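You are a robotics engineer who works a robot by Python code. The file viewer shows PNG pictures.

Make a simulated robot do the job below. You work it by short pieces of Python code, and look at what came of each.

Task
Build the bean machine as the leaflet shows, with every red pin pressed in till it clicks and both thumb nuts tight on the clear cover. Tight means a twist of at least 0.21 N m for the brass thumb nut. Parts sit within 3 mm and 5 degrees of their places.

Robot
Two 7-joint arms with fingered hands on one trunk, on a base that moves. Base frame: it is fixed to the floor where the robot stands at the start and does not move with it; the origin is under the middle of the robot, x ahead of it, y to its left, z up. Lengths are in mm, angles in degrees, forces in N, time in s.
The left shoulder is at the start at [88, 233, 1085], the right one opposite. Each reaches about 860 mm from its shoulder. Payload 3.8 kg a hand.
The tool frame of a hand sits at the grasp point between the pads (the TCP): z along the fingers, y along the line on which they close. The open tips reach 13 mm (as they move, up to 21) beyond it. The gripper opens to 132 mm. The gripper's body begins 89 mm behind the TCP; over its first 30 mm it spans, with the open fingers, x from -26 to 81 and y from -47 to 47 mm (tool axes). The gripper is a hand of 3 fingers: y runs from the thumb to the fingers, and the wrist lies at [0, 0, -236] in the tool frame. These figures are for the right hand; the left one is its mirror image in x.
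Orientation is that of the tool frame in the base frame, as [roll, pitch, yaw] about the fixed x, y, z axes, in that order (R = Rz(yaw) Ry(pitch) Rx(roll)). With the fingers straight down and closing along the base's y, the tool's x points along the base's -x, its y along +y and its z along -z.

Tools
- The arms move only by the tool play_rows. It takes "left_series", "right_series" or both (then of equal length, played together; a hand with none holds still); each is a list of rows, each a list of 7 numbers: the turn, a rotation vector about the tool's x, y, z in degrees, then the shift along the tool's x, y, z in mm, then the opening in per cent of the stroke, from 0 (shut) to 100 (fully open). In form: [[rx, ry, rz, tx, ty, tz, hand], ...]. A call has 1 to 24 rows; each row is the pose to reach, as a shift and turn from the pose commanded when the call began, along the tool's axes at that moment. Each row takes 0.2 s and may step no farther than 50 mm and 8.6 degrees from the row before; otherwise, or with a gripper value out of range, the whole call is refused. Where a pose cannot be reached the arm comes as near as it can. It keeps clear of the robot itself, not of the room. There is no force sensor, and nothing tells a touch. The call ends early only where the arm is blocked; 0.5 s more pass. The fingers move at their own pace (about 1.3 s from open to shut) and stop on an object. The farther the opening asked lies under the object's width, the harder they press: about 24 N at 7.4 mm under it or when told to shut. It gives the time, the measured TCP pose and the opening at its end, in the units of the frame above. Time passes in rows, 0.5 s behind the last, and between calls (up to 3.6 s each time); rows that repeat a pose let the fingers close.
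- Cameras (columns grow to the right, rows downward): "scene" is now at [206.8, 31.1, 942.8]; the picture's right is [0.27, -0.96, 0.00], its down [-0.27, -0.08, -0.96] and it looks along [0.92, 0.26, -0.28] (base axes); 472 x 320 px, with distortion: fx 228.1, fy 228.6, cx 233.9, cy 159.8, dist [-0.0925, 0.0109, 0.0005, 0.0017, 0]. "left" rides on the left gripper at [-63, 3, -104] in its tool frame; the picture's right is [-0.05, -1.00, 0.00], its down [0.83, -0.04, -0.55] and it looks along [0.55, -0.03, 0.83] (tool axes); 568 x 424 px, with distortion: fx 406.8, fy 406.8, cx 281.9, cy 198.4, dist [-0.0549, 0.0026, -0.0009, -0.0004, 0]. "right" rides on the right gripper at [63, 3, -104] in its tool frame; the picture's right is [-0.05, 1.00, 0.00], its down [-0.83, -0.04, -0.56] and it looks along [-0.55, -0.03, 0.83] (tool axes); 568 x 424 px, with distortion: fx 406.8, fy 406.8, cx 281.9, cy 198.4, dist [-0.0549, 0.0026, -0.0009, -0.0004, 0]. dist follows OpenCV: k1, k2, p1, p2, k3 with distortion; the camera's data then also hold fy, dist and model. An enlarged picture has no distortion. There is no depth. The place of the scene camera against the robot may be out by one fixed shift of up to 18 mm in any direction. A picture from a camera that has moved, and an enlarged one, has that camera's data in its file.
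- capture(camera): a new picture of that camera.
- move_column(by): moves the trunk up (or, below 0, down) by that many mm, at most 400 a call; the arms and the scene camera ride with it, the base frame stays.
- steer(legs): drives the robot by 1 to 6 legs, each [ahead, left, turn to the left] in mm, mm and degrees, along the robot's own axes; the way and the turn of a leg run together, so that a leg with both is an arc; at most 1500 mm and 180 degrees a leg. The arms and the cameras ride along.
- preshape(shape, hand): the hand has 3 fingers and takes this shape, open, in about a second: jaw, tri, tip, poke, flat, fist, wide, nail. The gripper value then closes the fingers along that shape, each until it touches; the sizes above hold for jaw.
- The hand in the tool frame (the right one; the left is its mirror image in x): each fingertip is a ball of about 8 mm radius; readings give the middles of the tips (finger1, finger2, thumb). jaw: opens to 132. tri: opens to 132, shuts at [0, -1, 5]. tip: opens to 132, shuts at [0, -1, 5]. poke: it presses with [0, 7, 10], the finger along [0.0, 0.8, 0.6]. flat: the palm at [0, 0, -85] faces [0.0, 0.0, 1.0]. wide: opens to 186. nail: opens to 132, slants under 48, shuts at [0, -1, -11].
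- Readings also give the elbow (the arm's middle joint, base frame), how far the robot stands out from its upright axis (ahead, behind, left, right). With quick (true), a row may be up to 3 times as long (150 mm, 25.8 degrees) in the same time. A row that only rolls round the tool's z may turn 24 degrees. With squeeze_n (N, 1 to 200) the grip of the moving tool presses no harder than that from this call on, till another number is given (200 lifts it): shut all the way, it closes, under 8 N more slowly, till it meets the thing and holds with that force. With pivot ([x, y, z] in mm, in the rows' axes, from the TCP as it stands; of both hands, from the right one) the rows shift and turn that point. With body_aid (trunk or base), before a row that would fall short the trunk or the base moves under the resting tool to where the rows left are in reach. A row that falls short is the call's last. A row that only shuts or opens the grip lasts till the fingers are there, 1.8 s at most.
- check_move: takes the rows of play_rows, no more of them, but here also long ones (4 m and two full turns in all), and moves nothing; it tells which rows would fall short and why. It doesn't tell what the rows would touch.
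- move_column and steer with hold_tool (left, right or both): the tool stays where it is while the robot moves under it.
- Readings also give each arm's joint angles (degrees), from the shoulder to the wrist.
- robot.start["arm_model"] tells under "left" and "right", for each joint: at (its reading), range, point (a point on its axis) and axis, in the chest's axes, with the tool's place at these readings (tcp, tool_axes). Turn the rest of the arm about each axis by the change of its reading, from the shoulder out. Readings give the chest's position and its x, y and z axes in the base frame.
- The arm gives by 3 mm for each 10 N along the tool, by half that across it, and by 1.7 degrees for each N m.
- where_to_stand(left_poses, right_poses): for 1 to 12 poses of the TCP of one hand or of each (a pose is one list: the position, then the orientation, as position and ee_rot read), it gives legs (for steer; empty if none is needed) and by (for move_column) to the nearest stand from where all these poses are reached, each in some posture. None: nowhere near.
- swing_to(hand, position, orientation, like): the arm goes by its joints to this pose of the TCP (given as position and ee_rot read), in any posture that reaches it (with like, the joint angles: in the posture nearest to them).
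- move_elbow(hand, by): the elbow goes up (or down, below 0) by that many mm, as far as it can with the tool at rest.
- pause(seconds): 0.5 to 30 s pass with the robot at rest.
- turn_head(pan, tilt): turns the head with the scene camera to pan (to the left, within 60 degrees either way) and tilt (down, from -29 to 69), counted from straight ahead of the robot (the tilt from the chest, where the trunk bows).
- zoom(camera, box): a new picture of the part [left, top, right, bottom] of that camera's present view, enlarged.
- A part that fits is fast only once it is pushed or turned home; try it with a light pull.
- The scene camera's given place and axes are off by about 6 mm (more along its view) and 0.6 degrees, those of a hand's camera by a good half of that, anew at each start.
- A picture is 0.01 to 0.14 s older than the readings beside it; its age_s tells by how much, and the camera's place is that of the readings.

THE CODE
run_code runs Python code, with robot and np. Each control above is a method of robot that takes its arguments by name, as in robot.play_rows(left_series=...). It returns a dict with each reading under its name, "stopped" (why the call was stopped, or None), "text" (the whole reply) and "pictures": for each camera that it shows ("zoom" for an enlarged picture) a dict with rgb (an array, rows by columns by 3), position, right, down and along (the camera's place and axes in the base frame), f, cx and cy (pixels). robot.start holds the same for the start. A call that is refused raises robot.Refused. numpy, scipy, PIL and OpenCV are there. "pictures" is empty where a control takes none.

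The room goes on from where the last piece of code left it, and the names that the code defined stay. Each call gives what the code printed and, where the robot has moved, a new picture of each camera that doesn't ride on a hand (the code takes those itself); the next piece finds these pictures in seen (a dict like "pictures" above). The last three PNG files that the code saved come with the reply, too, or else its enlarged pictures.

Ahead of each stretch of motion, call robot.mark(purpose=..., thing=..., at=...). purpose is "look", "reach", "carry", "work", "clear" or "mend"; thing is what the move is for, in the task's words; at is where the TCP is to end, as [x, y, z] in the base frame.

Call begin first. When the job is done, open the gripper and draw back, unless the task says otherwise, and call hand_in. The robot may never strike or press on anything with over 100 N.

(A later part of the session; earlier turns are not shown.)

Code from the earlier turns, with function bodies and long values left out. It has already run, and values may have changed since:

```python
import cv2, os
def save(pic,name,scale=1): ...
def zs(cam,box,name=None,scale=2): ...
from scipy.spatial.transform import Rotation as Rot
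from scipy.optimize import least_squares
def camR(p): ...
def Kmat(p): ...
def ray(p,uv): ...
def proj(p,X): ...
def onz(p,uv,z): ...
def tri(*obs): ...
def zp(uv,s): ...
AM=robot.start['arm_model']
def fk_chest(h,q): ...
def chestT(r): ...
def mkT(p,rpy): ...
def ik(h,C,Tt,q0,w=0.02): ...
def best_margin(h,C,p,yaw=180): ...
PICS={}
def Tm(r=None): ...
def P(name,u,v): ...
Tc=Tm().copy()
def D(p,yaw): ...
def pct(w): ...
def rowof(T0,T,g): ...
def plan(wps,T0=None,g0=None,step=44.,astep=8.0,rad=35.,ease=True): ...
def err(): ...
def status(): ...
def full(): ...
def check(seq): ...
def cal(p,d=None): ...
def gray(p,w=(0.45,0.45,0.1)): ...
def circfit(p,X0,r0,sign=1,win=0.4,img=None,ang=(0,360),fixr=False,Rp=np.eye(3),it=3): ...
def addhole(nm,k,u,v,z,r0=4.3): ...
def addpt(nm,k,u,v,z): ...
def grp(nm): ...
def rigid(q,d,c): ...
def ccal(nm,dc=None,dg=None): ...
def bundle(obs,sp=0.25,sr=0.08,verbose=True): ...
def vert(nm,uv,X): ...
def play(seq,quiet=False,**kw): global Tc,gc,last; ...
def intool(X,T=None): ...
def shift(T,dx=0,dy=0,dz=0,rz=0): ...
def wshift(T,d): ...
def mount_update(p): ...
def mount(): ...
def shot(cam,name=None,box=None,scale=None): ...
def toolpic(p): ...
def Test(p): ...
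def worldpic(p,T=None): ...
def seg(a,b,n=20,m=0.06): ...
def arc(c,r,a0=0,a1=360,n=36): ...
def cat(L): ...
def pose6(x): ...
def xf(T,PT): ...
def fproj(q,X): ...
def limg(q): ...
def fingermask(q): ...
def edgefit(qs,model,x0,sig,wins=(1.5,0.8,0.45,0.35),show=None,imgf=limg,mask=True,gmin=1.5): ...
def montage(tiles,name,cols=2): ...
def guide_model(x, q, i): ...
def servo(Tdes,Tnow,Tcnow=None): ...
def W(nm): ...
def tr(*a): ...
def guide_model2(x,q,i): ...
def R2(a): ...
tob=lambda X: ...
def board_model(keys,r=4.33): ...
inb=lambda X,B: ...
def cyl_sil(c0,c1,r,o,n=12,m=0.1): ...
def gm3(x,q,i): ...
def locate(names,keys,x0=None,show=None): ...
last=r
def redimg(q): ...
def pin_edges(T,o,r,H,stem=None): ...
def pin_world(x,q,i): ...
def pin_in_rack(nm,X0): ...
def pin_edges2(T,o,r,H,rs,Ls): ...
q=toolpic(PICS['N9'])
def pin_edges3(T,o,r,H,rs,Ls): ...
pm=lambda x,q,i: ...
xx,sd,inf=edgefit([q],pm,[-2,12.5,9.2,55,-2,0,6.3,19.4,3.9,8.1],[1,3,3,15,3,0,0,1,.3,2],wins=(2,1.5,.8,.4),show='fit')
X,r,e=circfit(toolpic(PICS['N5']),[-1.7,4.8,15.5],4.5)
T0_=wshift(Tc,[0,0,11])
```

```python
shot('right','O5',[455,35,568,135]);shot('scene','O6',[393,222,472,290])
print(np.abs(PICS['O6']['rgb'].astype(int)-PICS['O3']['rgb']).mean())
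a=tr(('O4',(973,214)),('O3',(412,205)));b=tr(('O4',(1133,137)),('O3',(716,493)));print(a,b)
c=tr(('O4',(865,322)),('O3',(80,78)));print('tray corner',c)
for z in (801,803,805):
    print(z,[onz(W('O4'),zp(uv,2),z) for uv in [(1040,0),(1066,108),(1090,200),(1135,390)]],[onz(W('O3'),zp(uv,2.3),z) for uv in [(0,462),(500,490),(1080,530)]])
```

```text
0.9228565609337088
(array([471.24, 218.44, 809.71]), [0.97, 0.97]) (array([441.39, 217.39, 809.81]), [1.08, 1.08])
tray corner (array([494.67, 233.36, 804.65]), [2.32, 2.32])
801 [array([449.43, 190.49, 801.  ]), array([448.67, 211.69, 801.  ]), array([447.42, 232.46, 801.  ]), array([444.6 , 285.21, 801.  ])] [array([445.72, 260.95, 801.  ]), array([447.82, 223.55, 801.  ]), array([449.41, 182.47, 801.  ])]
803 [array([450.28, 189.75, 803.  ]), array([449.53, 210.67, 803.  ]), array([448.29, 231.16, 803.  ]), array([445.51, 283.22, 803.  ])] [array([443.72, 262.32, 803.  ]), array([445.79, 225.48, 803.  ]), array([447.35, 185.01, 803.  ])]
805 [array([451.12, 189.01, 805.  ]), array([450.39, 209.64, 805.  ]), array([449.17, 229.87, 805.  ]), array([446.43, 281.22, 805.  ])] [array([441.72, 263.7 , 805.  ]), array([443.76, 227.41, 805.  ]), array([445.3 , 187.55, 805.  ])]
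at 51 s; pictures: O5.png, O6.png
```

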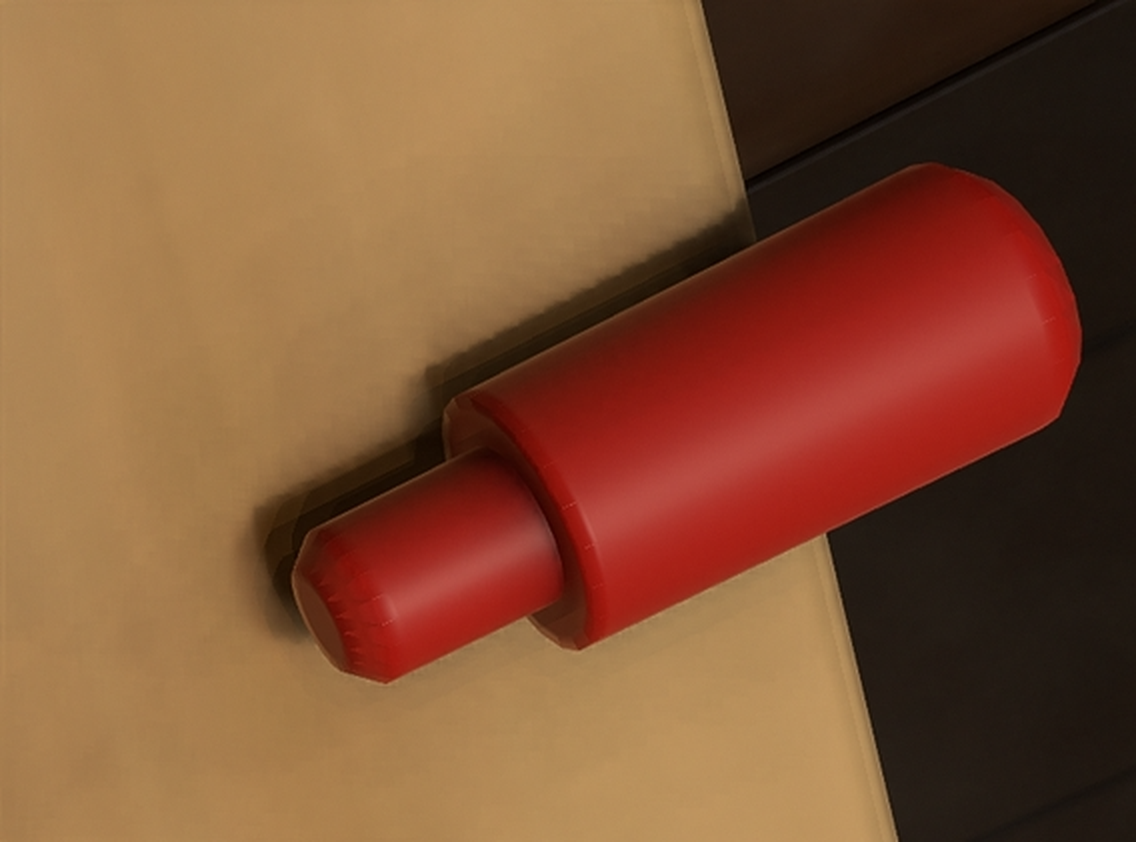

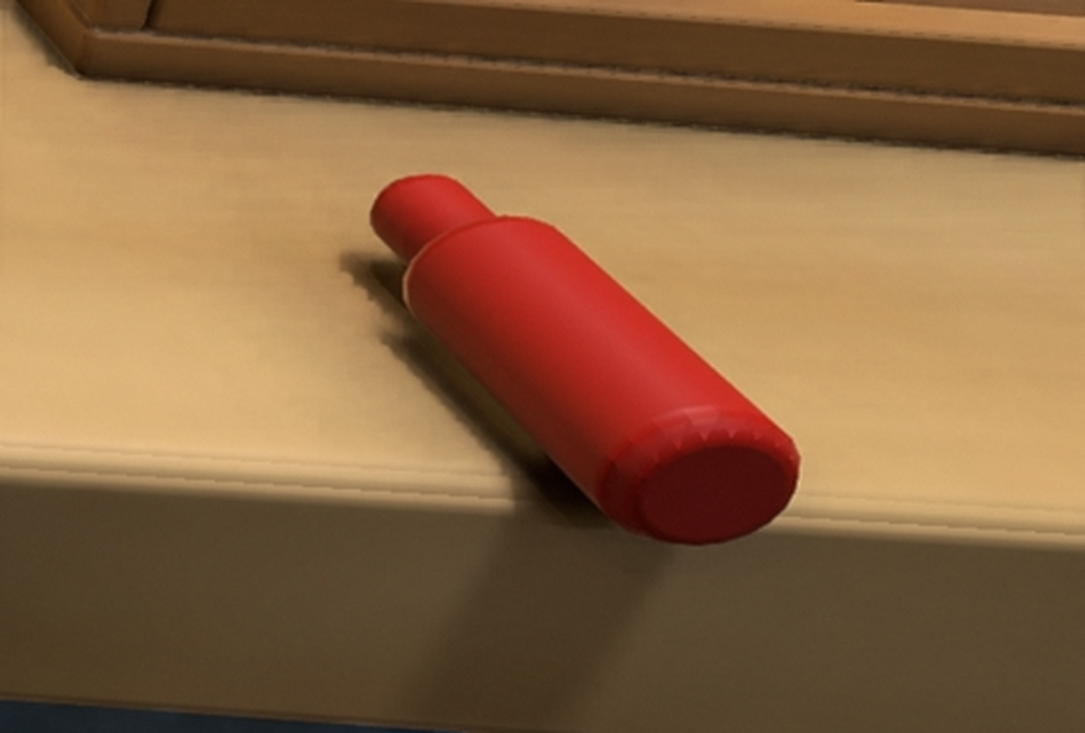

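```python
def sph_sil(c,r,o,dirn,half=85,n=30):
    c=np.array(c,float);v=c-o;d=np.linalg.norm(v);v/=d
    a=np.array(dirn,float);a-=v*(a@v);a/=np.linalg.norm(a);b=np.cross(v,a)
    th=np.radians(np.linspace(-half,half,n))[:,None];rr=r*np.sqrt(1-(r/d)**2)
    return c-v*r*r/d+rr*(np.cos(th)*a+np.sin(th)*b),-np.sin(th)*a+np.cos(th)*b
def greenimg(q):
    im=q['rgb'].astype(float)+6
    return np.clip((np.log(im[...,1]/im[...,0])+0.45)*150,0,90)[...,None]
def fm(x,q,i):
    o=q['position']
    return cat([sph_sil((x[0]+12,x[1],x[2]),x[3],o,(0,-0.5,0.85)),sph_sil((x[0]-12,x[1],x[2]),x[3],o,(0,-0.5,0.85)),sph_sil((x[0],x[4],x[5]),x[6],o,(0,0.55,0.83))])
for nm,g in [('N0',20),('O0',7),('M3',28)]:
    xx,sd,inf=edgefit([toolpic(PICS[nm])],fm,[-1,g/2+8,3,8,-g/2-9,2,9],[3,3,4,1,3,4,1],wins=(2.5,1.5,.8,.4),imgf=greenimg,mask=False,show='fit_'+nm);print(nm,xx,sd,inf)
```

```text
N0 [ -3.38  17.33   5.42   7.82 -19.81   3.87   9.09] [0.26 0.1  0.42 0.08 0.14 0.46 0.09] (89, 0.052)
O0 [ -2.72  10.42   5.29   6.88 -12.97   5.28   8.13] [0.39 0.12 0.61 0.11 0.16 0.67 0.11] (77, 0.095)
M3 [ -4.46  23.08   7.47   8.02 -25.35   6.03   9.38] [0.31 0.1  0.6  0.08 0.22 0.54 0.15] (81, 0.083)
at 51 s; pictures: fit_N0.png, fit_O0.png, fit_M3.png
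```

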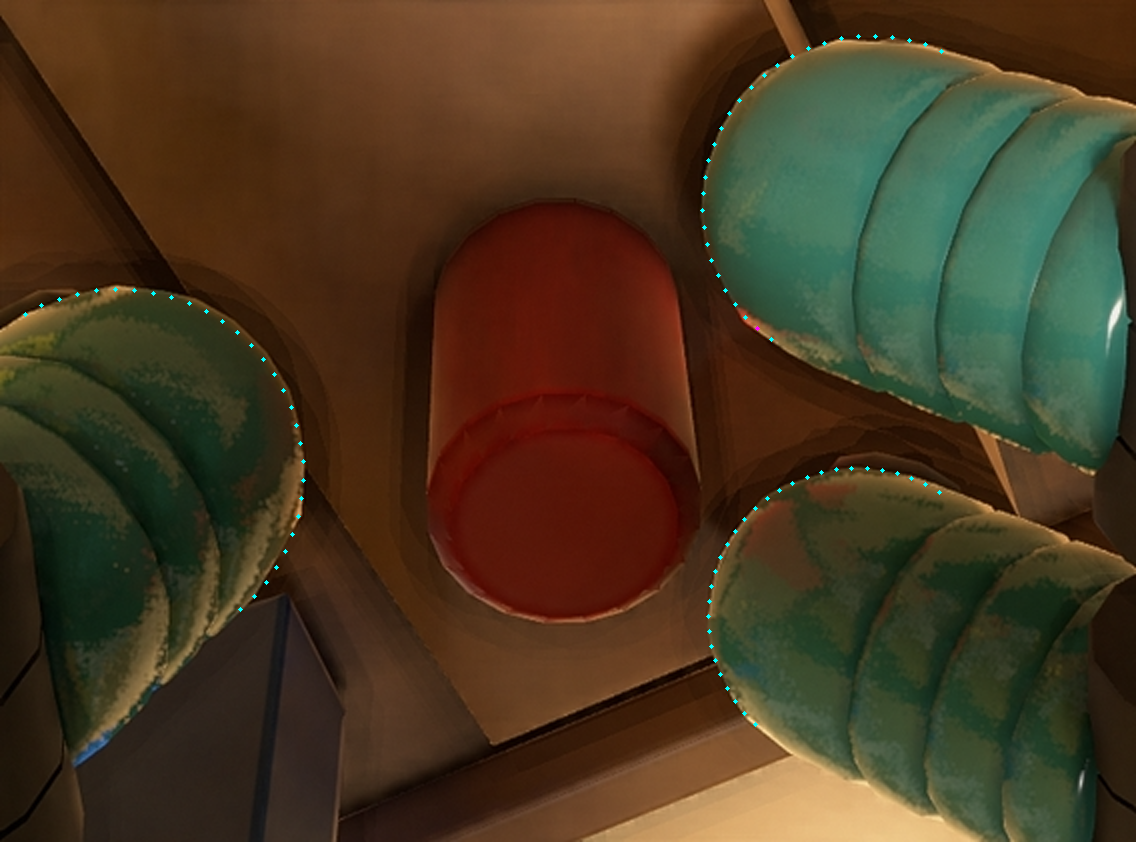

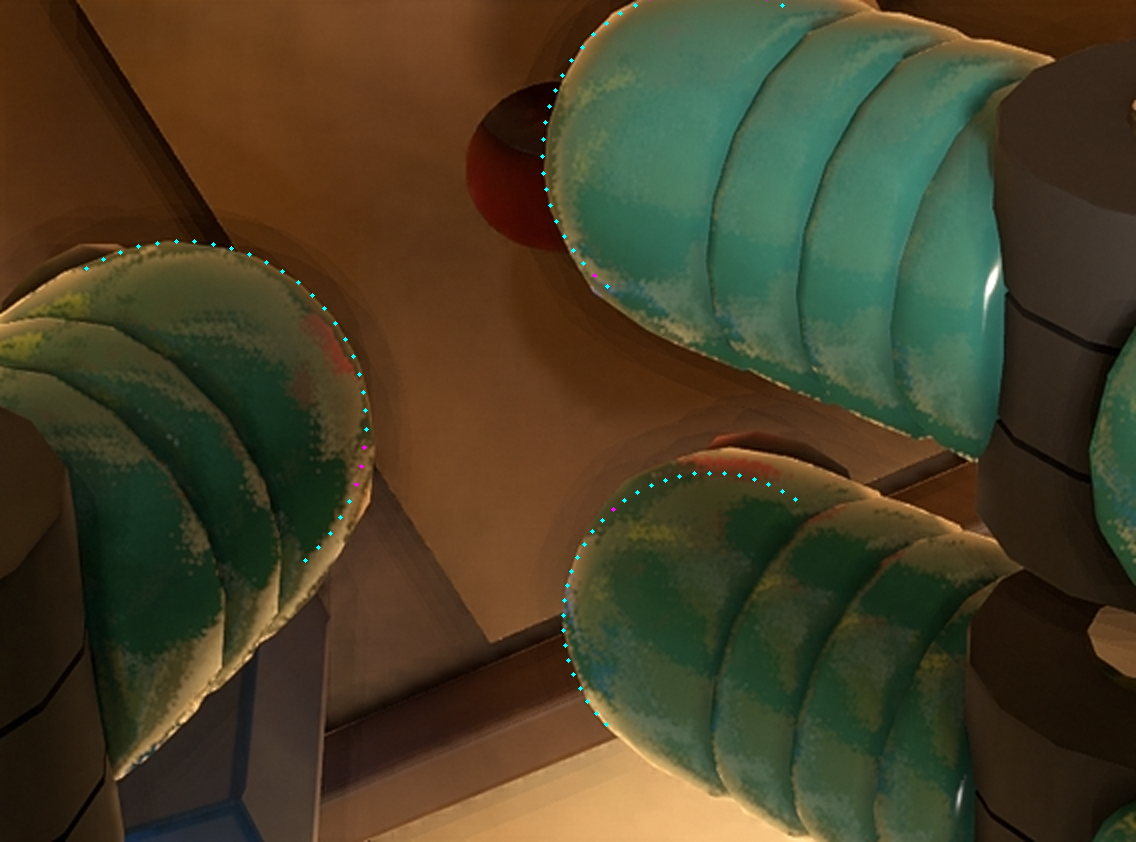

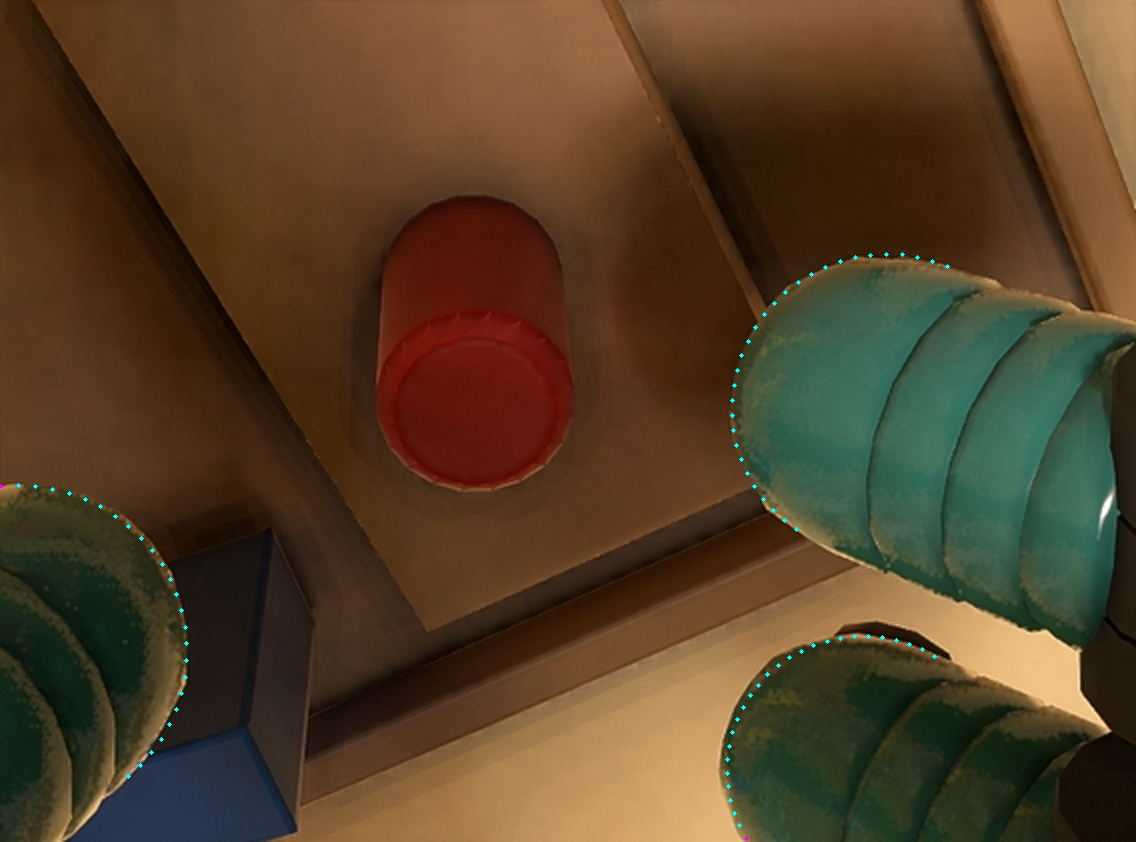

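```python
FX0,FZ=-2.2,3.5
def Rpinch(dyaw,beta,roll=24.):
    d=np.array([np.cos(np.radians(dyaw)),np.sin(np.radians(dyaw)),0]);up=np.array([0,0,1.]);b=np.radians(beta)
    z=d*np.sin(b)-up*np.cos(b);n=up*np.sin(b)+d*np.cos(b);u=np.cross(z,n);c,s=np.cos(np.radians(roll)),np.sin(np.radians(roll))
    return np.array([c*n-s*u,s*n+c*u,z]).T
def TR(R,p): T=np.eye(4);T[:3,:3]=R;T[:3,3]=p;return T
def pose_list(T): return [float(v) for v in np.r_[T[:3,3],Rot.from_matrix(T[:3,:3]).as_euler('xyz',degrees=True)]]
Rg=Rpinch(2,90);print(Rot.from_matrix(Rg).as_euler('xyz',degrees=True),Rpinch(2,0))
Tg=TR(Rg,[445,214,819]);Tpre=TR(Rg,[410,213,830]);Tup=TR(Rg,[440,214,880])
print(robot.where_to_stand(right_poses=[pose_list(T) for T in(Tg,Tpre,Tup)])['text'])
Cn=chestT(last)
def best2(C,Tt,q0,h='right'):
    rg=np.array(AM[h]['range'])
    def f(q):
        T=C@fk_chest(h,q)[0];m=np.minimum(q-rg[:,0],rg[:,1]-q)
        return np.r_[T[:3,3]-Tt[:3,3],np.degrees(Rot.from_matrix(T[:3,:3]@Tt[:3,:3].T).as_rotvec())*3,0.3*np.exp(-m[[0,1,2,4,5]]/15)]
    s=least_squares(f,np.clip(q0,rg[:,0]+1,rg[:,1]-1),bounds=(rg[:,0],rg[:,1]),max_nfev=80)
    return s.x,np.linalg.norm(s.fun[:6]),(C@np.r_[fk_chest(h,s.x)[1][3],1])[:3]
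for back in (120,170,220):
    C=wshift(Cn,[-back,0,0]);print('back',back,(C@np.r_[AM['right']['point'][1],1])[:3])
    for beta in (90,75):
        for q0 in ([90,90,-60,130,90,-60,90],[20,40,0,120,60,0,90]):
            q,e,el=best2(C,TR(Rpinch(2,beta),[430,214,825]),np.array(q0,float));print('  ',beta,q.round(0),round(e,1),el.round(0))
```

```text
[ 90. -66.  92.] [[ 0.9   0.44  0.  ]
 [ 0.44 -0.9   0.  ]
 [ 0.    0.   -1.  ]]
legs: [[-75.0, 0.0, 0.0]]
by: 100.0
back 120 [ 151.01  109.04 1085.58]
   90 [ 13.  38. -49. 140. -77. -82. 145.] 0.0 [156. -89. 795.]
   90 [ -9.   8. -27. 138. -85. -42. 138.] 0.0 [-21.   0. 791.]
   75 [-19. -23. -21. 144. -48. -26.  86.] 12.1 [-90. 156. 833.]
   75 [-19. -23. -21. 144. -48. -26.  86.] 12.1 [-90. 156. 833.]
back 170 [ 101.01  109.04 1085.58]
   90 [ 12.  33. -36. 136. -70. -70. 142.] 0.0 [ 94. -73. 784.]
   90 [ -1.   8. -20. 136. -73. -42. 130.] 0.0 [-27.  13. 768.]
   75 [ -3. -23.  -9. 144. -31. -38.  71.] 1.5 [-81. 170. 793.]
   75 [ -3. -23.  -9. 144. -31. -38.  71.] 1.5 [-81. 170. 793.]
back 220 [  51.01  109.04 1085.58]
   90 [ 26.  46. -42. 132. -59. -81. 149.] 0.0 [144. -89. 817.]
   90 [  6.   4. -11. 131. -62. -36. 121.] 0.0 [-49.  47. 752.]
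   75 [ 25.  41. -31. 140. -38. -84. 132.] 0.0 [134. -73. 802.]
   75 [ 14.  14. -14. 140. -39. -64. 107.] 0.0 [ 16.  17. 747.]
at 51 s; pictures: scene
```

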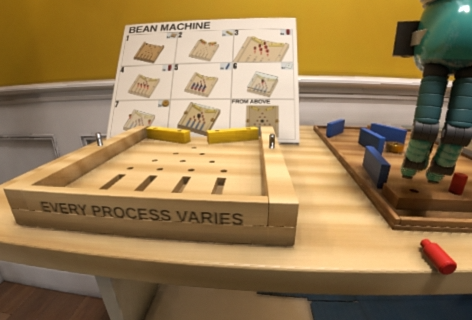

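```python
robot.mark(purpose='mend',thing='red pin 1 lying at the table edge: back off for a level pinch',at=[373,190,925])
play(plan([(D([543,188,925],228),pct(24))]))
r=robot.steer(legs=[[-160,58,0]]);last=r;print(r['stopped']);Tc=Tm().copy();status();full()
print(robot.where_to_stand(right_poses=[pose_list(T) for T in(Tg,Tpre,Tup)])['text'])
Ta=TR(Rg,[405,213,880])
print(np.degrees(Rot.from_matrix(Tc[:3,:3].T@Rg).magnitude()))
seq=plan([(Ta,None),(Tpre,None)]);print(len(seq),check(seq))
C=chestT(last);q=np.array(last['right_joint angles'])
for T,_ in seq[::2]:
    q,e,el=ik('right',C,T,q);print(q.round(0),round(e,1),el.round(0))
```

```text
t 52.5 pos [541.5, 189.5, 925.8] [179.8, 0.3, -132.2] w 23.5 err [-1.5  1.5  0.8] [ 0.36 -0.05 -0.2 ]
None
t 54.3 pos [371.9, 188.2, 926.3] [179.9, 0.3, -132.2] w 23.6 err [0. 0. 0.] [0. 0. 0.]
 tips [[11.9, 19.9, 4.8], [-12.2, 19.7, 5.2], [0.2, -20.8, 3.9]] q [101.6, 92.6, -58.3, 134.4, 106.5, -90.8, -49.9] chest [-25.8, 311.6, 1077.7] base [-61.5, 301.9, 19.9]
legs: []
by: 0.0
164.81270344801072
23 right hand would fall short: row 20, 21, 22, 23 (row 20: joint 3, 4, 6 at its end (1 is at the shoulder); short by 3.0 mm and 9.0 degrees; another posture of the arm reaches the last pose; with body_aid the robot looks for a place from which the rows are in reach)
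right fingertips at the last pose, as now bent (base frame): [[415.0, 201.0, 849.0], [415.0, 191.0, 827.0], [413.0, 233.0, 821.0]]
[103.  90. -59. 134. 105. -95. -51.] 0.0 [ 343.  -96. 1145.]
[ 107.   80.  -63.  134.  100. -105.  -53.] 0.0 [ 375.  -52. 1137.]
[ 110.   71.  -69.  134.   96. -114.  -57.] 0.0 [ 398.   -7. 1130.]
[ 120.   64.  -84.  134.   92. -115.  -61.] 0.0 [ 406.   38. 1156.]
[ 127.   56.  -98.  136.   89. -115.  -65.] 0.0 [ 408.   87. 1178.]
[ 132.   47. -109.  137.   85. -115.  -68.] 0.0 [ 403.  139. 1191.]
[ 135.   38. -119.  139.   81. -115.  -70.] 0.0 [ 392.  192. 1195.]
[ 137.   27. -128.  141.   77. -115.  -71.] 0.0 [ 374.  245. 1188.]
[ 137.   16. -138.  142.   73. -115.  -72.] 0.0 [ 349.  296. 1171.]
[ 136.    5. -147.  144.   69. -115.  -72.] 2.9 [ 318.  338. 1145.]
[ 137.    2. -147.  144.   69. -115.  -82.] 31.0 [ 304.  352. 1142.]
[ 131.    6. -147.  138.   62. -115.  -91.] 44.2 [ 331.  331. 1116.]
at 54 s; pictures: scene
```

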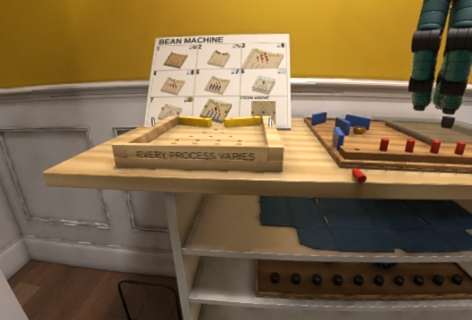

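```python
def Rmix(yaw_extra,beta):
    return Rpinch(2,beta)@Rot.from_euler('z',-yaw_extra,degrees=True).as_matrix()
Tc=D([372,188.5,926],228)@np.eye(4)
print(np.degrees(Rot.from_matrix(Tc[:3,:3].T@Rmix(202,0)).magnitude()))
def trial(wps):
    seq=plan(wps,astep=8.4);print(len(seq))
    q=np.array(last['right_joint angles'])
    for i,(T,_) in enumerate(seq):
        q,e,el=ik('right',C,T,q)
        if i%3==0 or i==len(seq)-1: print(i,T[:3,3].round(0),q.round(0),round(e,1),el.round(0))
    rows=[rowof(Tc,T,g) for T,g in seq[1::2]]
    if len(seq)%2: rows.append(rowof(Tc,*seq[-1]))
    print(robot.check_move(right_series=rows)['text'])
    return seq
wps=[(TR(Rmix(130,8),[410,175,915]),None),(TR(Rmix(65,35),[430,170,895]),None),(TR(Rmix(20,70),[420,190,865]),None),(Tpre,pct(24))]
seq=trial(wps)
```

```text
1.7835329201855393e-14
29
0 [375. 188. 925.] [101.  93. -59. 134. 106. -91. -46.] 0.0 [ 330. -110. 1149.]
3 [387. 183. 922.] [101.  95. -60. 134. 103. -88. -24.] 0.0 [ 322. -117. 1151.]
6 [400. 179. 917.] [101.  96. -61. 135.  99. -87.  -0.] 0.0 [ 319. -120. 1151.]
9 [410. 175. 912.] [100.  97. -61. 136.  95. -85.  24.] 0.0 [ 314. -124. 1152.]
12 [419. 173. 906.] [ 97. 101. -62. 143.  84. -78.  51.] 0.0 [ 295. -140. 1157.]
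15 [424. 172. 899.] [  52.   68.   -4.  144.   65. -115.   66.] 11.3 [ 323. -101.  965.]
18 [427. 175. 890.] [  53.   66.  -10.  144.   55. -115.   86.] 35.0 [327. -93. 957.]
21 [424. 181. 878.] [  53.   60.  -22.  144.   31. -115.  104.] 68.1 [327. -71. 926.]
24 [420. 190. 864.] [ -2. -23. -12. 144. -45. -40.  60.] 36.1 [-76. 174. 795.]
27 [411. 210. 834.] [-13. -23. -10. 139. -39. -13.  80.] 0.0 [-120.  158.  819.]
28 [410. 213. 830.] [-13. -23. -10. 136. -56.  -9. 100.] 0.1 [-121.  158.  820.]
right hand would fall short: row 8, 9, 10, 11, 12, 13, 14, 15 (row 8: joint 4, 6 at its end (1 is at the shoulder); short by 5.0 mm and 14.0 degrees; another posture of the arm reaches the last pose; with body_aid the robot looks for a place from which the rows are in reach)
right fingertips at the last pose, as now bent (base frame): [[415.0, 201.0, 849.0], [416.0, 191.0, 827.0], [413.0, 233.0, 822.0]]
at 54 s; pictures: scene
```

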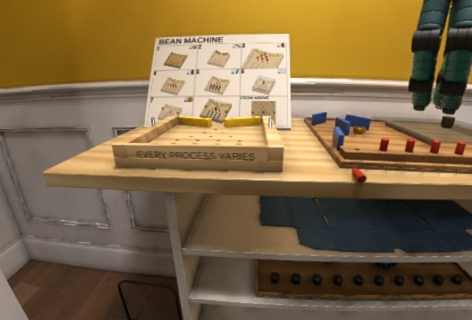

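```python
q0=np.array(last['right_joint angles'])
Tsw=TR(Rg,[425,213,885])
qg,e,el=best2(C,Tsw,np.array([12,33,-36,136,-70,-70,142.]));print(qg,e,el)
for s in np.linspace(0,1,11):
    q=q0+(qg-q0)*s;T,ps=fk_chest('right',q);T=C@T
    print(round(s,1),T[:3,3].round(0),'z',T[:3,2],'wrist',(C@np.r_[ps[5],1])[:3].round(0))
wps=[(TR(Rmix(120,5),[470,170,925]),None),(TR(Rmix(55,35),[550,170,925]),None),(TR(Rmix(15,70),[555,195,915]),None),(TR(Rg,[480,212,885]),None),(TR(Rg,[420,213,850]),None),(Tpre,pct(24))]
seq=trial(wps)
```

```text
[ -6.91 -23.   -10.65 144.   -35.29 -20.54  74.98] 0.8098484284282305 [-96.76 166.18 804.82]
0.0 [371. 189. 927.] z [ 0.    0.01 -1.  ] wrist [ 370.  187. 1163.]
0.1 [373. 260. 878.] z [ 0.05  0.16 -0.99] wrist [ 361.  223. 1111.]
0.2 [351. 337. 844.] z [ 0.04  0.37 -0.93] wrist [ 342.  249. 1063.]
0.3 [319. 409. 836.] z [ 0.01  0.61 -0.79] wrist [ 318.  265. 1024.]
0.4 [294. 466. 855.] z [ 0.01  0.81 -0.58] wrist [292. 274. 993.]
0.5 [291. 498. 891.] z [ 0.09  0.94 -0.33] wrist [269. 276. 970.]
0.6 [315. 498. 928.] z [ 0.28  0.96 -0.1 ] wrist [250. 272. 951.]
0.7 [359. 463. 948.] z [0.53 0.85 0.06] wrist [234. 263. 935.]
0.8 [403. 397. 944.] z [0.77 0.63 0.11] wrist [221. 248. 919.]
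0.9 [428. 309. 920.] z [0.94 0.34 0.08] wrist [207. 229. 901.]
1.0 [425. 213. 885.] z [1.   0.03 0.  ] wrist [189. 205. 884.]
31
0 [378. 187. 926.] [102.  93. -59. 133. 106. -91. -46.] 0.0 [ 331. -109. 1148.]
3 [408. 182. 926.] [101.  93. -60. 129. 104. -90. -27.] 0.0 [ 328. -112. 1149.]
6 [437. 176. 925.] [101.  93. -62. 125. 101. -90.  -6.] 0.0 [ 329. -111. 1148.]
9 [464. 172. 925.] [102.  92. -63. 120.  99. -90.  15.] 0.0 [ 334. -107. 1146.]
12 [494. 170. 925.] [100.  96. -63. 123.  92. -81.  37.] 0.0 [ 318. -122. 1149.]
15 [522. 170. 925.] [ 98.  97. -63. 126.  79. -76.  64.] 0.0 [ 312. -127. 1148.]
18 [541. 173. 924.] [ 95.  95. -63. 130.  64. -79.  95.] 0.0 [ 323. -120. 1138.]
21 [552. 182. 920.] [ 86.  95. -63. 138.  37. -76. 126.] 0.0 [ 319. -127. 1121.]
24 [546. 194. 913.] [ 77.  85. -66. 143.   7. -92. 153.] 0.0 [ 342. -107. 1065.]
27 [488. 209. 888.] [  64.   69.  -77.  142.  -37. -109.  165.] 0.0 [342. -77. 963.]
30 [410. 213. 830.] [  50.   56.  -82.  139.  -60. -115.  161.] 0.0 [296. -64. 878.]
right hand would fall short: row 14, 15, 16 (row 14: joint 4, 6, 7 at its end (1 is at the shoulder); short by 17.0 mm and 5.0 degrees; another posture of the arm reaches the last pose; with body_aid the robot looks for a place from which the rows are in reach)
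right fingertips at the last pose, as now bent (base frame): [[415.0, 201.0, 849.0], [416.0, 191.0, 827.0], [413.0, 233.0, 822.0]]
at 54 s; pictures: scene
```

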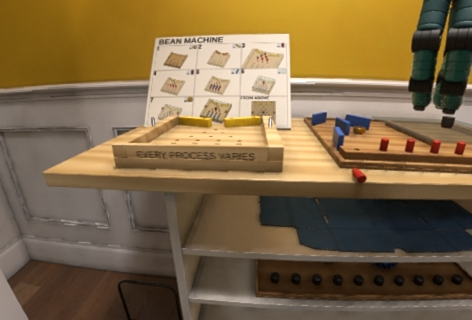

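```python
Tpre=TR(Rg,[422,213,832])
wps=[(TR(Rmix(130,5),[475,170,925]),None),(TR(Rmix(70,35),[565,170,915]),None),(TR(Rmix(35,70),[585,190,900]),None),(TR(Rmix(15,90),[540,208,878]),None),(TR(Rmix(5,90),[475,213,850]),None),(Tpre,pct(24))]
seq=trial(wps)
for k in (20,24,27,30):
    if k<len(seq):
        rows=[rowof(Tc,T,g) for T,g in seq[:k+1][::-1][::2][::-1]]
        print(k,robot.check_move(right_series=rows)['text'][:200])
```

```text
30
0 [379. 187. 926.] [102.  93. -59. 133. 106. -91. -47.] 0.0 [ 331. -109. 1148.]
3 [414. 181. 926.] [101.  93. -60. 128. 103. -90. -28.] 0.0 [ 329. -111. 1148.]
6 [449. 175. 925.] [101.  93. -62. 122. 100. -90.  -8.] 0.0 [ 331. -109. 1146.]
9 [483. 171. 924.] [101.  93. -63. 119.  96. -87.  12.] 0.0 [ 330. -110. 1145.]
12 [518. 170. 920.] [ 98.  96. -63. 122.  85. -78.  36.] 0.0 [ 318. -122. 1146.]
15 [547. 171. 916.] [ 95.  95. -63. 126.  70. -75.  65.] 0.0 [ 322. -121. 1138.]
18 [569. 176. 911.] [ 88.  94. -64. 132.  47. -73.  95.] 0.0 [ 322. -124. 1123.]
21 [578. 186. 902.] [ 78.  88. -64. 136.  15. -80. 125.] 0.0 [ 334. -116. 1081.]
24 [560. 200. 888.] [ 67.  77. -68. 136. -18. -93. 147.] 0.0 [ 341.  -98. 1009.]
27 [479. 212. 852.] [  55.   63.  -74.  137.  -46. -107.  160.] 0.0 [319. -77. 921.]
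29 [422. 213. 832.] [  50.   57.  -80.  138.  -58. -113.  161.] 0.0 [296. -69. 883.]
right hand would fall short: row 14, 15 (row 14: joint 6, 7 at its end (1 is at the shoulder); short by 53.0 mm and 12.0 degrees; another posture of the arm reaches the last pose; with body_aid the robot looks for a place from which the rows are in reach)
right fingertips at the last pose, as now bent (base frame): [[427.0, 200.0, 851.0], [428.0, 191.0, 829.0], [425.0, 233.0, 824.0]]
20 every row is in reach
right fingertips at the last pose, as now bent (base frame): [[593.0, 188.0, 922.0], [590.0, 166.0, 915.0], [569.0, 190.0, 887.0]]
24 every row is in reach
right fingertips at the last pose, as now bent (base frame): [[569.0, 196.0, 910.0], [567.0, 178.0, 894.0], [561.0, 214.0, 872.0]]
27 right hand would fall short: row 14 (row 14: joint 6, 7 at its end (1 is at the shoulder); short by 53.0 mm and 12.0 degrees; another posture of the arm reaches the last pose; with body_aid the robot
at 54 s; pictures: scene
```

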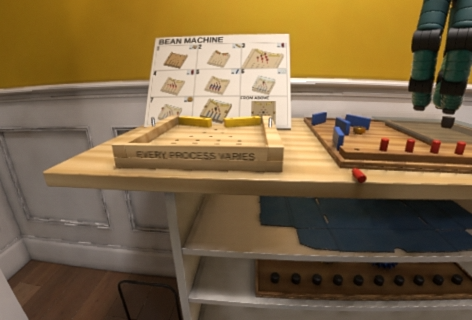

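```python
robot.mark(purpose='mend',thing='red pin 1 lying at the table edge: level approach',at=[422,213,832])
wps=[(TR(Rmix(130,5),[475,170,928]),None),(TR(Rmix(70,35),[565,170,920]),None),(TR(Rmix(35,70),[588,190,908]),None),(TR(Rmix(22,82),[565,200,897]),None)]
seq=plan(wps,astep=8.4);print(len(seq))
ck=robot.check_move(right_series=[rowof(Tc,T,g) for T,g in seq[::-1][::2][::-1]])['text'];print(ck)
if ck.startswith('every'):
    play(seq);full();print(last['right_elbow'])
    r=robot.move_elbow(hand='right',by=-200);last=r;print(r['text'])
    seq2=plan([(TR(Rmix(8,90),[490,211,868]),None),(TR(Rg,[422,213,838]),None)]);print(check(seq2))
```

```text
26
every row is in reach
right fingertips at the last pose, as now bent (base frame): [[573.0, 195.0, 919.0], [571.0, 178.0, 902.0], [566.0, 215.0, 882.0]]
t 61.0 pos [566.0, 200.6, 896.9] [101.0, -43.8, 84.2] w 23.7 err [ 1.   0.6 -0.1] [ 0.33 -0.07 -0.18]
 tips [[11.9, 19.9, 4.8], [-12.2, 19.7, 5.2], [0.2, -20.8, 3.9]] q [68.7, 76.6, -69.3, 135.3, -17.8, -94.2, 149.0] chest [-26.3, 311.8, 1078.5] base [-61.9, 301.9, 19.9]
[349.2, -94.4, 1012.6]
t: 63.0
left_position: [185.8, 721.7, 1096.4]
left_ee_rot: [179.9, 0.1, -160.0]
left_grip_width: 131.7
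left_shape: jaw
left_fingertips: [[-11.6, 73.9, 5.3], [11.6, 74.4, 4.5], [-0.1, -75.3, 4.5]]
left_joint angles: [124.5, 96.9, -57.0, 113.6, -57.5, 114.6, -35.1]
left_elbow: [-48.5, 852.0, 1198.2]
right_position: [566.3, 200.9, 897.3]
right_ee_rot: [101.1, -43.7, 84.2]
right_grip_width: 23.7
right_shape: tri
right_fingertips: [[11.9, 19.9, 4.8], [-12.2, 19.7, 5.2], [0.2, -20.8, 3.9]]
right_joint angles: [31.2, 41.6, -16.0, 133.9, -27.9, -74.9, 103.9]
right_elbow: [220.2, -62.3, 815.2]
trunk travel left (down, up): [-378.0, 103.0]
robot x, y, heading: [-61.9, 301.9, 19.9]
stands out: [578.0, 280.0, 582.0, 509.0]
chest position: [-25.2, 312.5, 1077.1]
chest axes: [[0.8413, 0.3057, -0.4458], [-0.3415, 0.9399, 0.0001], [0.419, 0.1521, 0.8951]]
head pan, tilt: [-12.1, 20.0]
every row is in reach
right fingertips at the last pose, as now bent (base frame): [[427.0, 201.0, 857.0], [428.0, 191.0, 835.0], [425.0, 233.0, 830.0]]
at 63 s; pictures: scene
```

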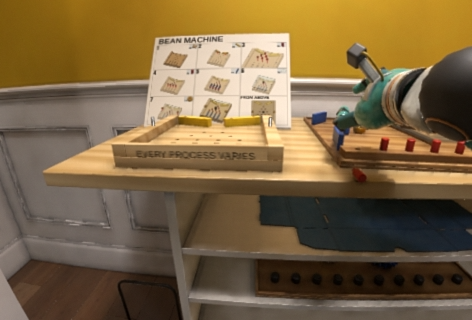

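```python
Rg=Rpinch(2,90,23.)
play(plan([(TR(Rmix(8,90),[490,211,870]),None),(TR(Rg,[432,213,846]),None),(TR(Rg,[418,213,826]),pct(21))],step=35,rad=15));full()
shot('right','P0');shot('right','P1',[200,80,380,260]);shot('scene','P2',[320,140,399,205])
```

```text
t 64.7 pos [416.4, 215.4, 825.8] [89.7, -67.4, 92.0] w 21.5 err [-1.6  2.4 -0.2] [ 0.4  -0.1  -0.28]
 tips [[11.6, 17.7, 4.8], [-12.2, 19.1, 4.5], [-0.1, -18.9, 4.0]] q [5.5, 25.8, -32.5, 136.0, -74.0, -62.4, 141.0] chest [-25.3, 312.5, 1077.6] base [-61.9, 301.9, 19.9]
at 65 s; pictures: scene, P0.png, P1.png, P2.png
```

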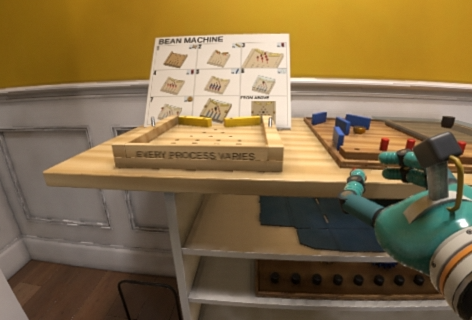

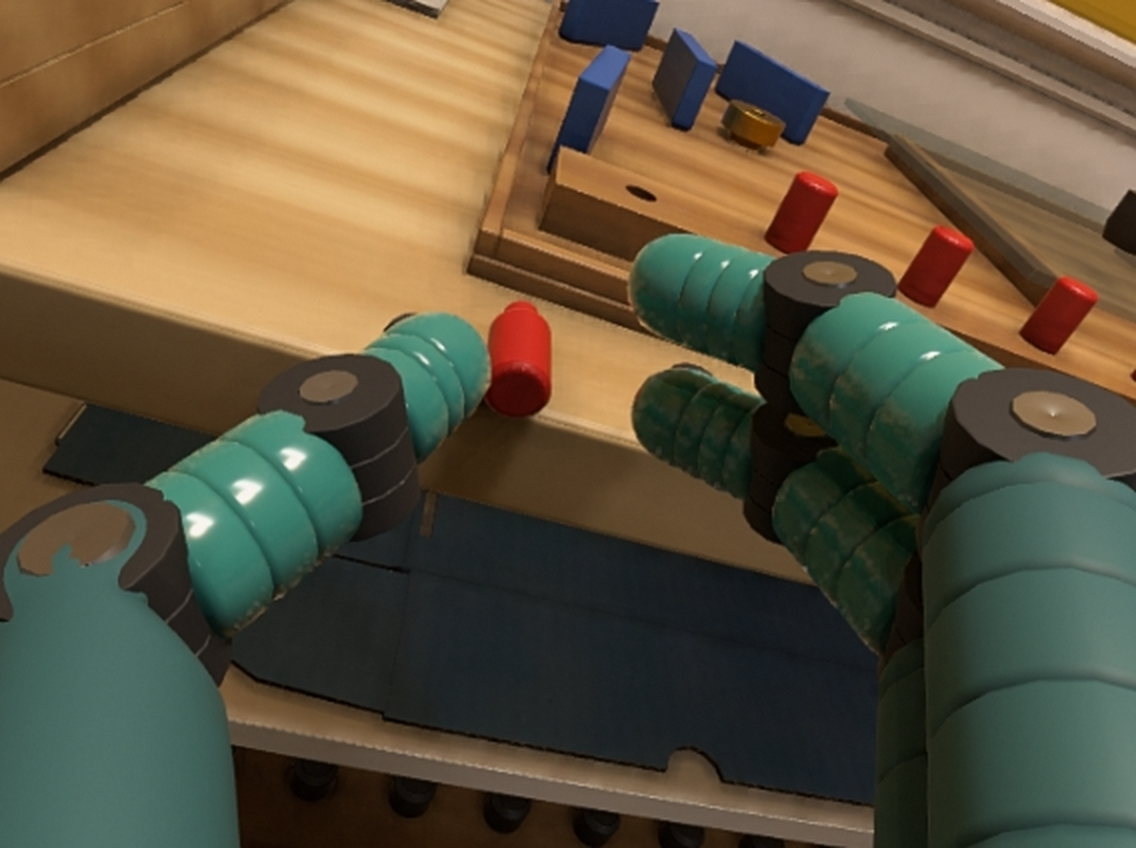

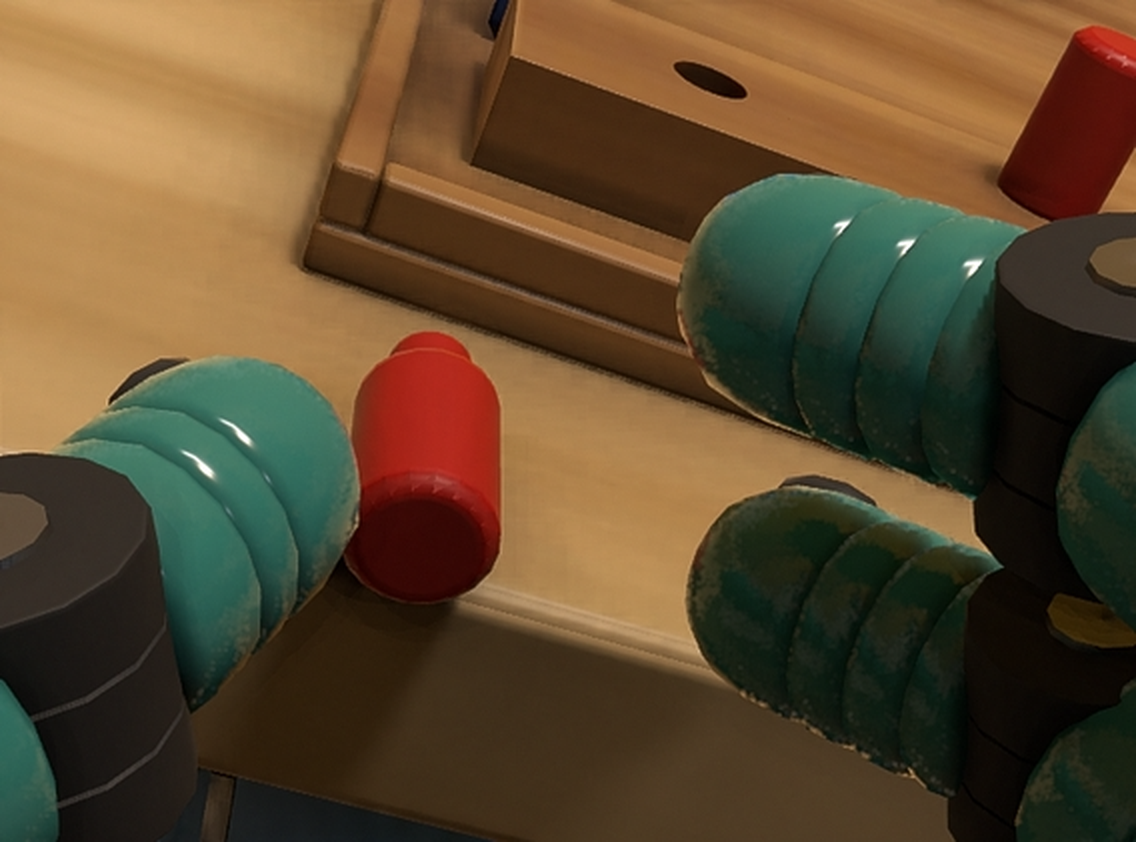

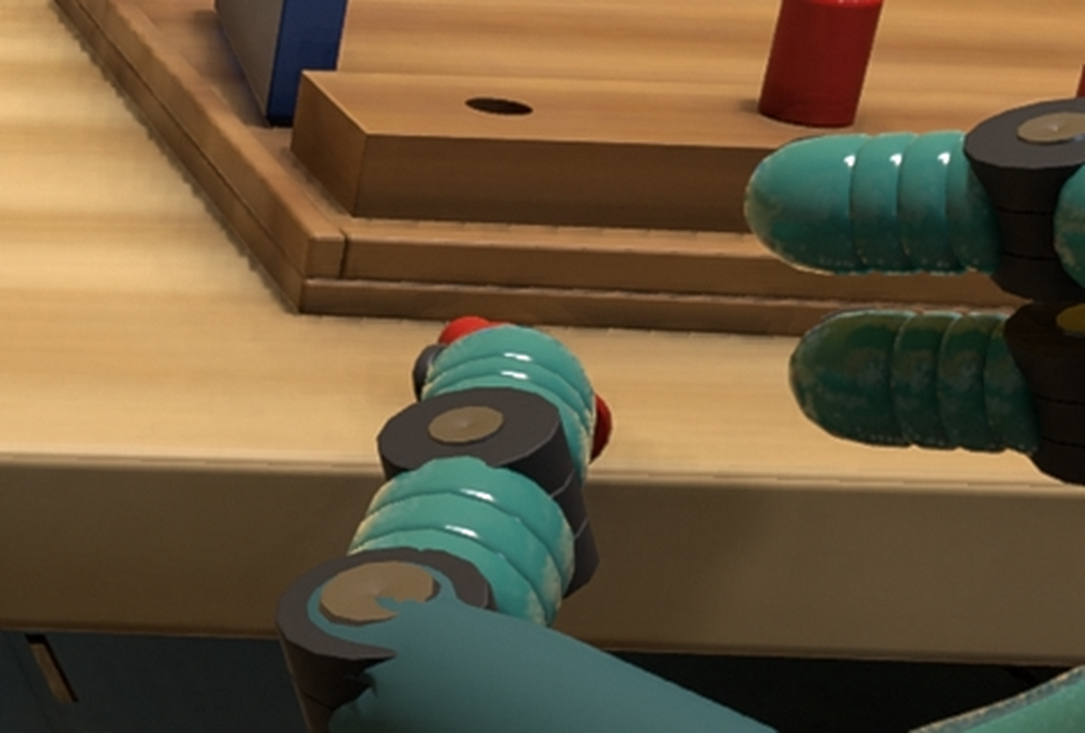

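```python
shot('right','P3',[213,140,308,215])
def pin_tool(x,q,i): return pin_edges(pose6(x),q['position'],x[6],x[7])
def redimg(q):
    im=q['rgb'].astype(float)+6
    return np.clip((np.log(im[...,0]/im[...,1])-0.45)*110,0,110)[...,None]
T=Test(PICS['P3']);x0=intool([462.5,218,809.7],T);print(T[:3,3],x0)
xx,sd,inf=edgefit([toolpic(PICS['P3'])],pin_tool,[*x0,0,0,0,6.3,19.4],[4,4,4,2,1,0,0,0],wins=(4,3,1.5,.8,.4),imgf=redimg,show='fit');print(xx,sd,inf,T[:3,:3]@xx[:3]+T[:3,3])
q=W('P1')
print('rack hole',onz(q,zp((710,79),2),823),'rack FL',onz(q,zp((513,56),2),823),'tray corner',onz(q,zp((303,266),2),803.4))
print('edge',[onz(q,zp(uv,2),803.4) for uv in [(470,592),(700,665)]])
```

```text
[416.72 215.22 826.3 ] [-14.9   -7.68  45.8 ]
[-19.7   -9.22  46.16  -0.9    0.18   0.     6.3   19.4 ] [1.44 0.31 2.73 1.15 0.9  0.   0.   0.  ] (32, 0.153) [462.89 217.57 804.68]
rack hole [520.03 195.2  823.  ] rack FL [504.14 218.07 823.  ] tray corner [482.03 232.13 803.4 ]
edge [array([435.69, 212.35, 803.4 ]), array([435.4 , 192.83, 803.4 ])]
at 65 s; pictures: P3.png, fit.png
```

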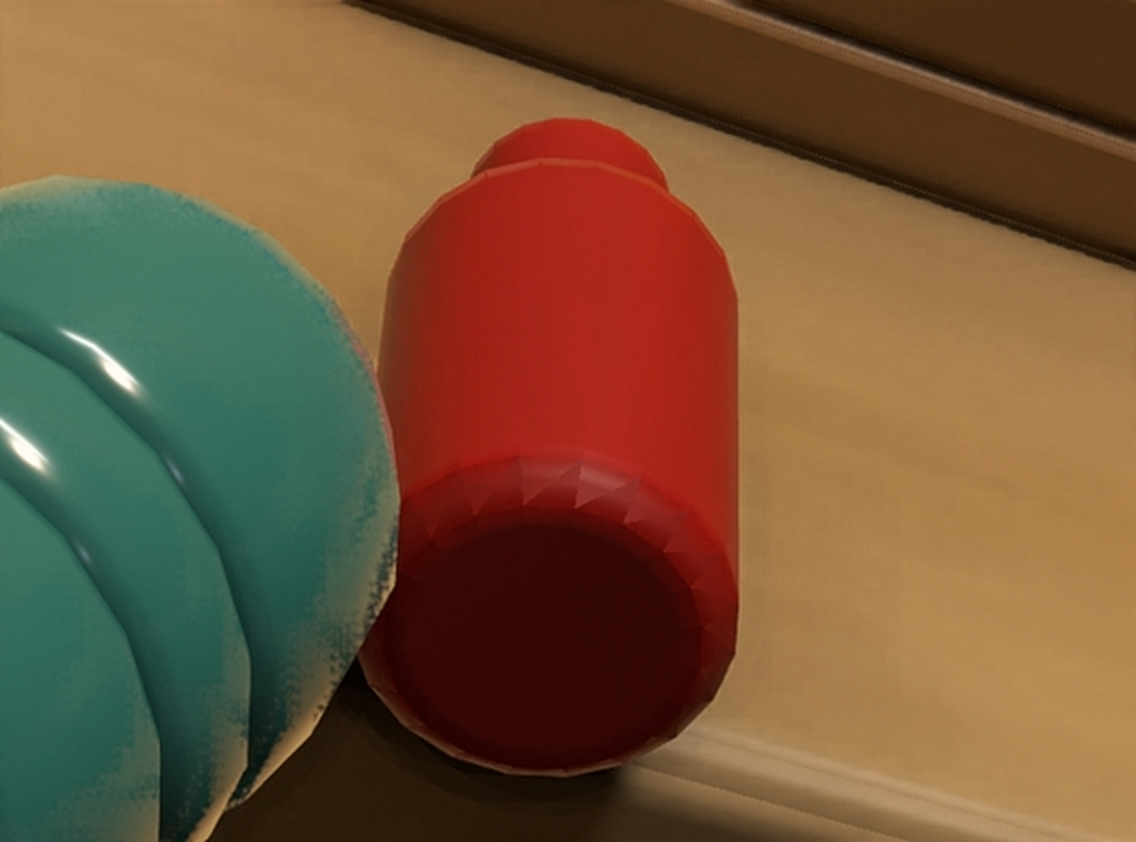

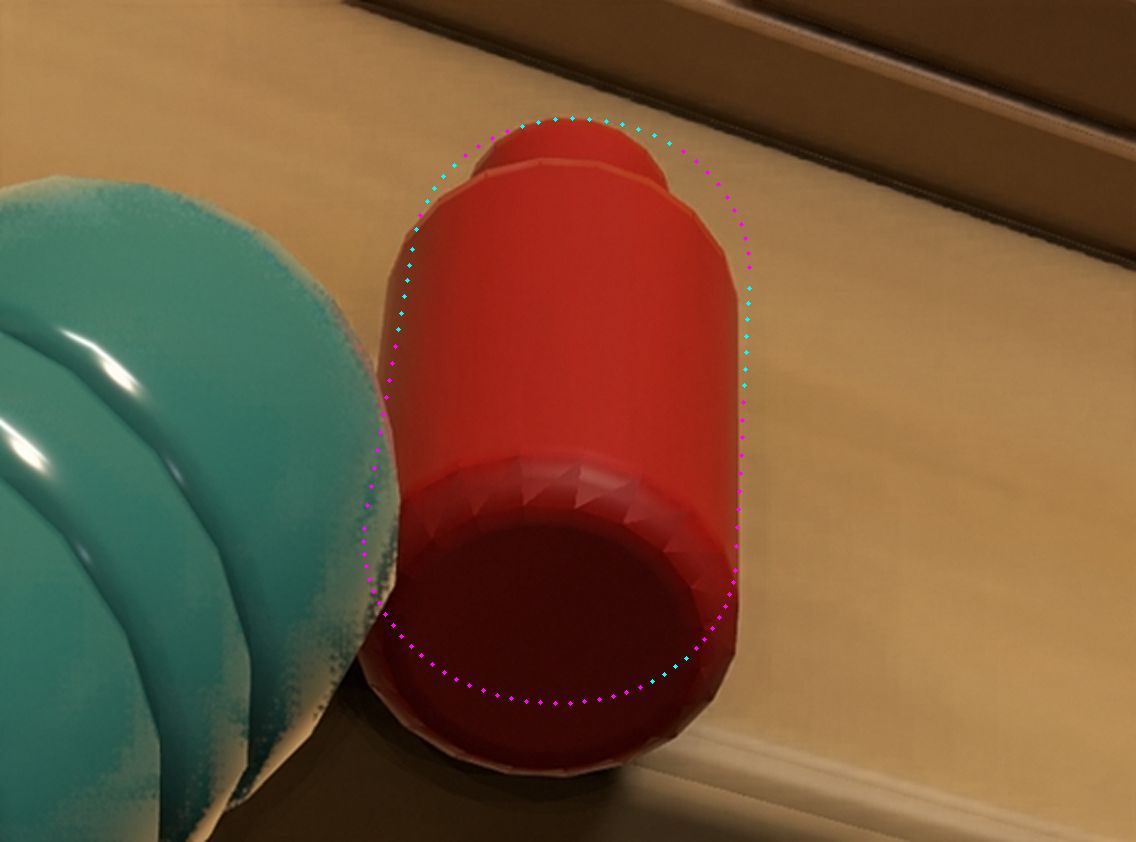

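```python
def pin_tool(x,q,i): return pin_edges(pose6(x),q['position'],x[6],x[7],(3.9,x[8]))
q=toolpic(PICS['P3'])
pick=np.array([zp(uv,2) for uv in [(560,159),(440,199),(388,277),(690,207),(738,300),(739,450),(738,620),(715,700),(625,766),(540,776),(440,750),(378,690),(379,360)]])
def f(x):
    uv=fproj(q,pin_edges(pose6([*x,0,0,0]),q['position'],6.3,19.4)[0]);
    hull=cv2.convexHull(uv.astype(np.float32))
    return np.array([cv2.pointPolygonTest(hull,(float(a),float(b)),True) for a,b in pick])
s=least_squares(f,[-18,-9,40],diff_step=1e-3);print(s.x,s.fun)
xx,sd,inf=edgefit([q],pin_tool,[*s.x,0,0,0,6.3,19.4,8.],[4,4,4,2,1,0,0,0,1],wins=(1,.6,.4),show='fit',mask=False);print(xx,sd,inf,T[:3,:3]@xx[:3]+T[:3,3])
# PnP with rack and tray features
q1=toolpic(PICS['P1']);q0_=toolpic(PICS['P0'])
feats=[(q1,(710,79),[539.3,191.8,823]),(q1,(513,56),[521.5,216.8,823.2]),(q0_,(561,147),[555.2,215.6,823]),(q1,(303,266),[495.5,234,803.6]),(q0_,(818,181),[539,147,844]),(q0_,(955,235),[538.7,102,844]),(q0_,(1080,286),[538.4,57.2,844])]
def f(d): return np.concatenate([(fproj(qq,intool(np.array([X])+d,T))[0]-zp(uv,2))/qq['f']*200 for qq,uv,X in feats])
s=least_squares(f,[0,0,0]);print('world offset',s.x,s.fun.round(2));print(intool(np.array([462.5,218.1,809.7])+s.x,T))
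```

```text
[-17.13  -9.22  38.07] [ 0.22 -0.76 -2.04  0.37  1.87  0.86 -0.31 -2.01 -1.54  0.17  0.27  3.11 -0.1 ]
[-17.57  -9.45  39.     0.58   0.69   0.     6.3   19.4    7.56] [0.29 0.05 0.6  0.16 0.61 0.   0.   0.   0.24] (116, 0.015) [455.7  218.38 806.54]
world offset [-1.55 -0.35 -5.49] [ 0.35  0.31  0.29  0.28  1.08  0.66 -1.42 -0.9   0.21  0.02 -0.04 -0.02 -0.23 -0.22]
[-20.03  -9.62  44.23]
at 65 s; pictures: fit.png
```

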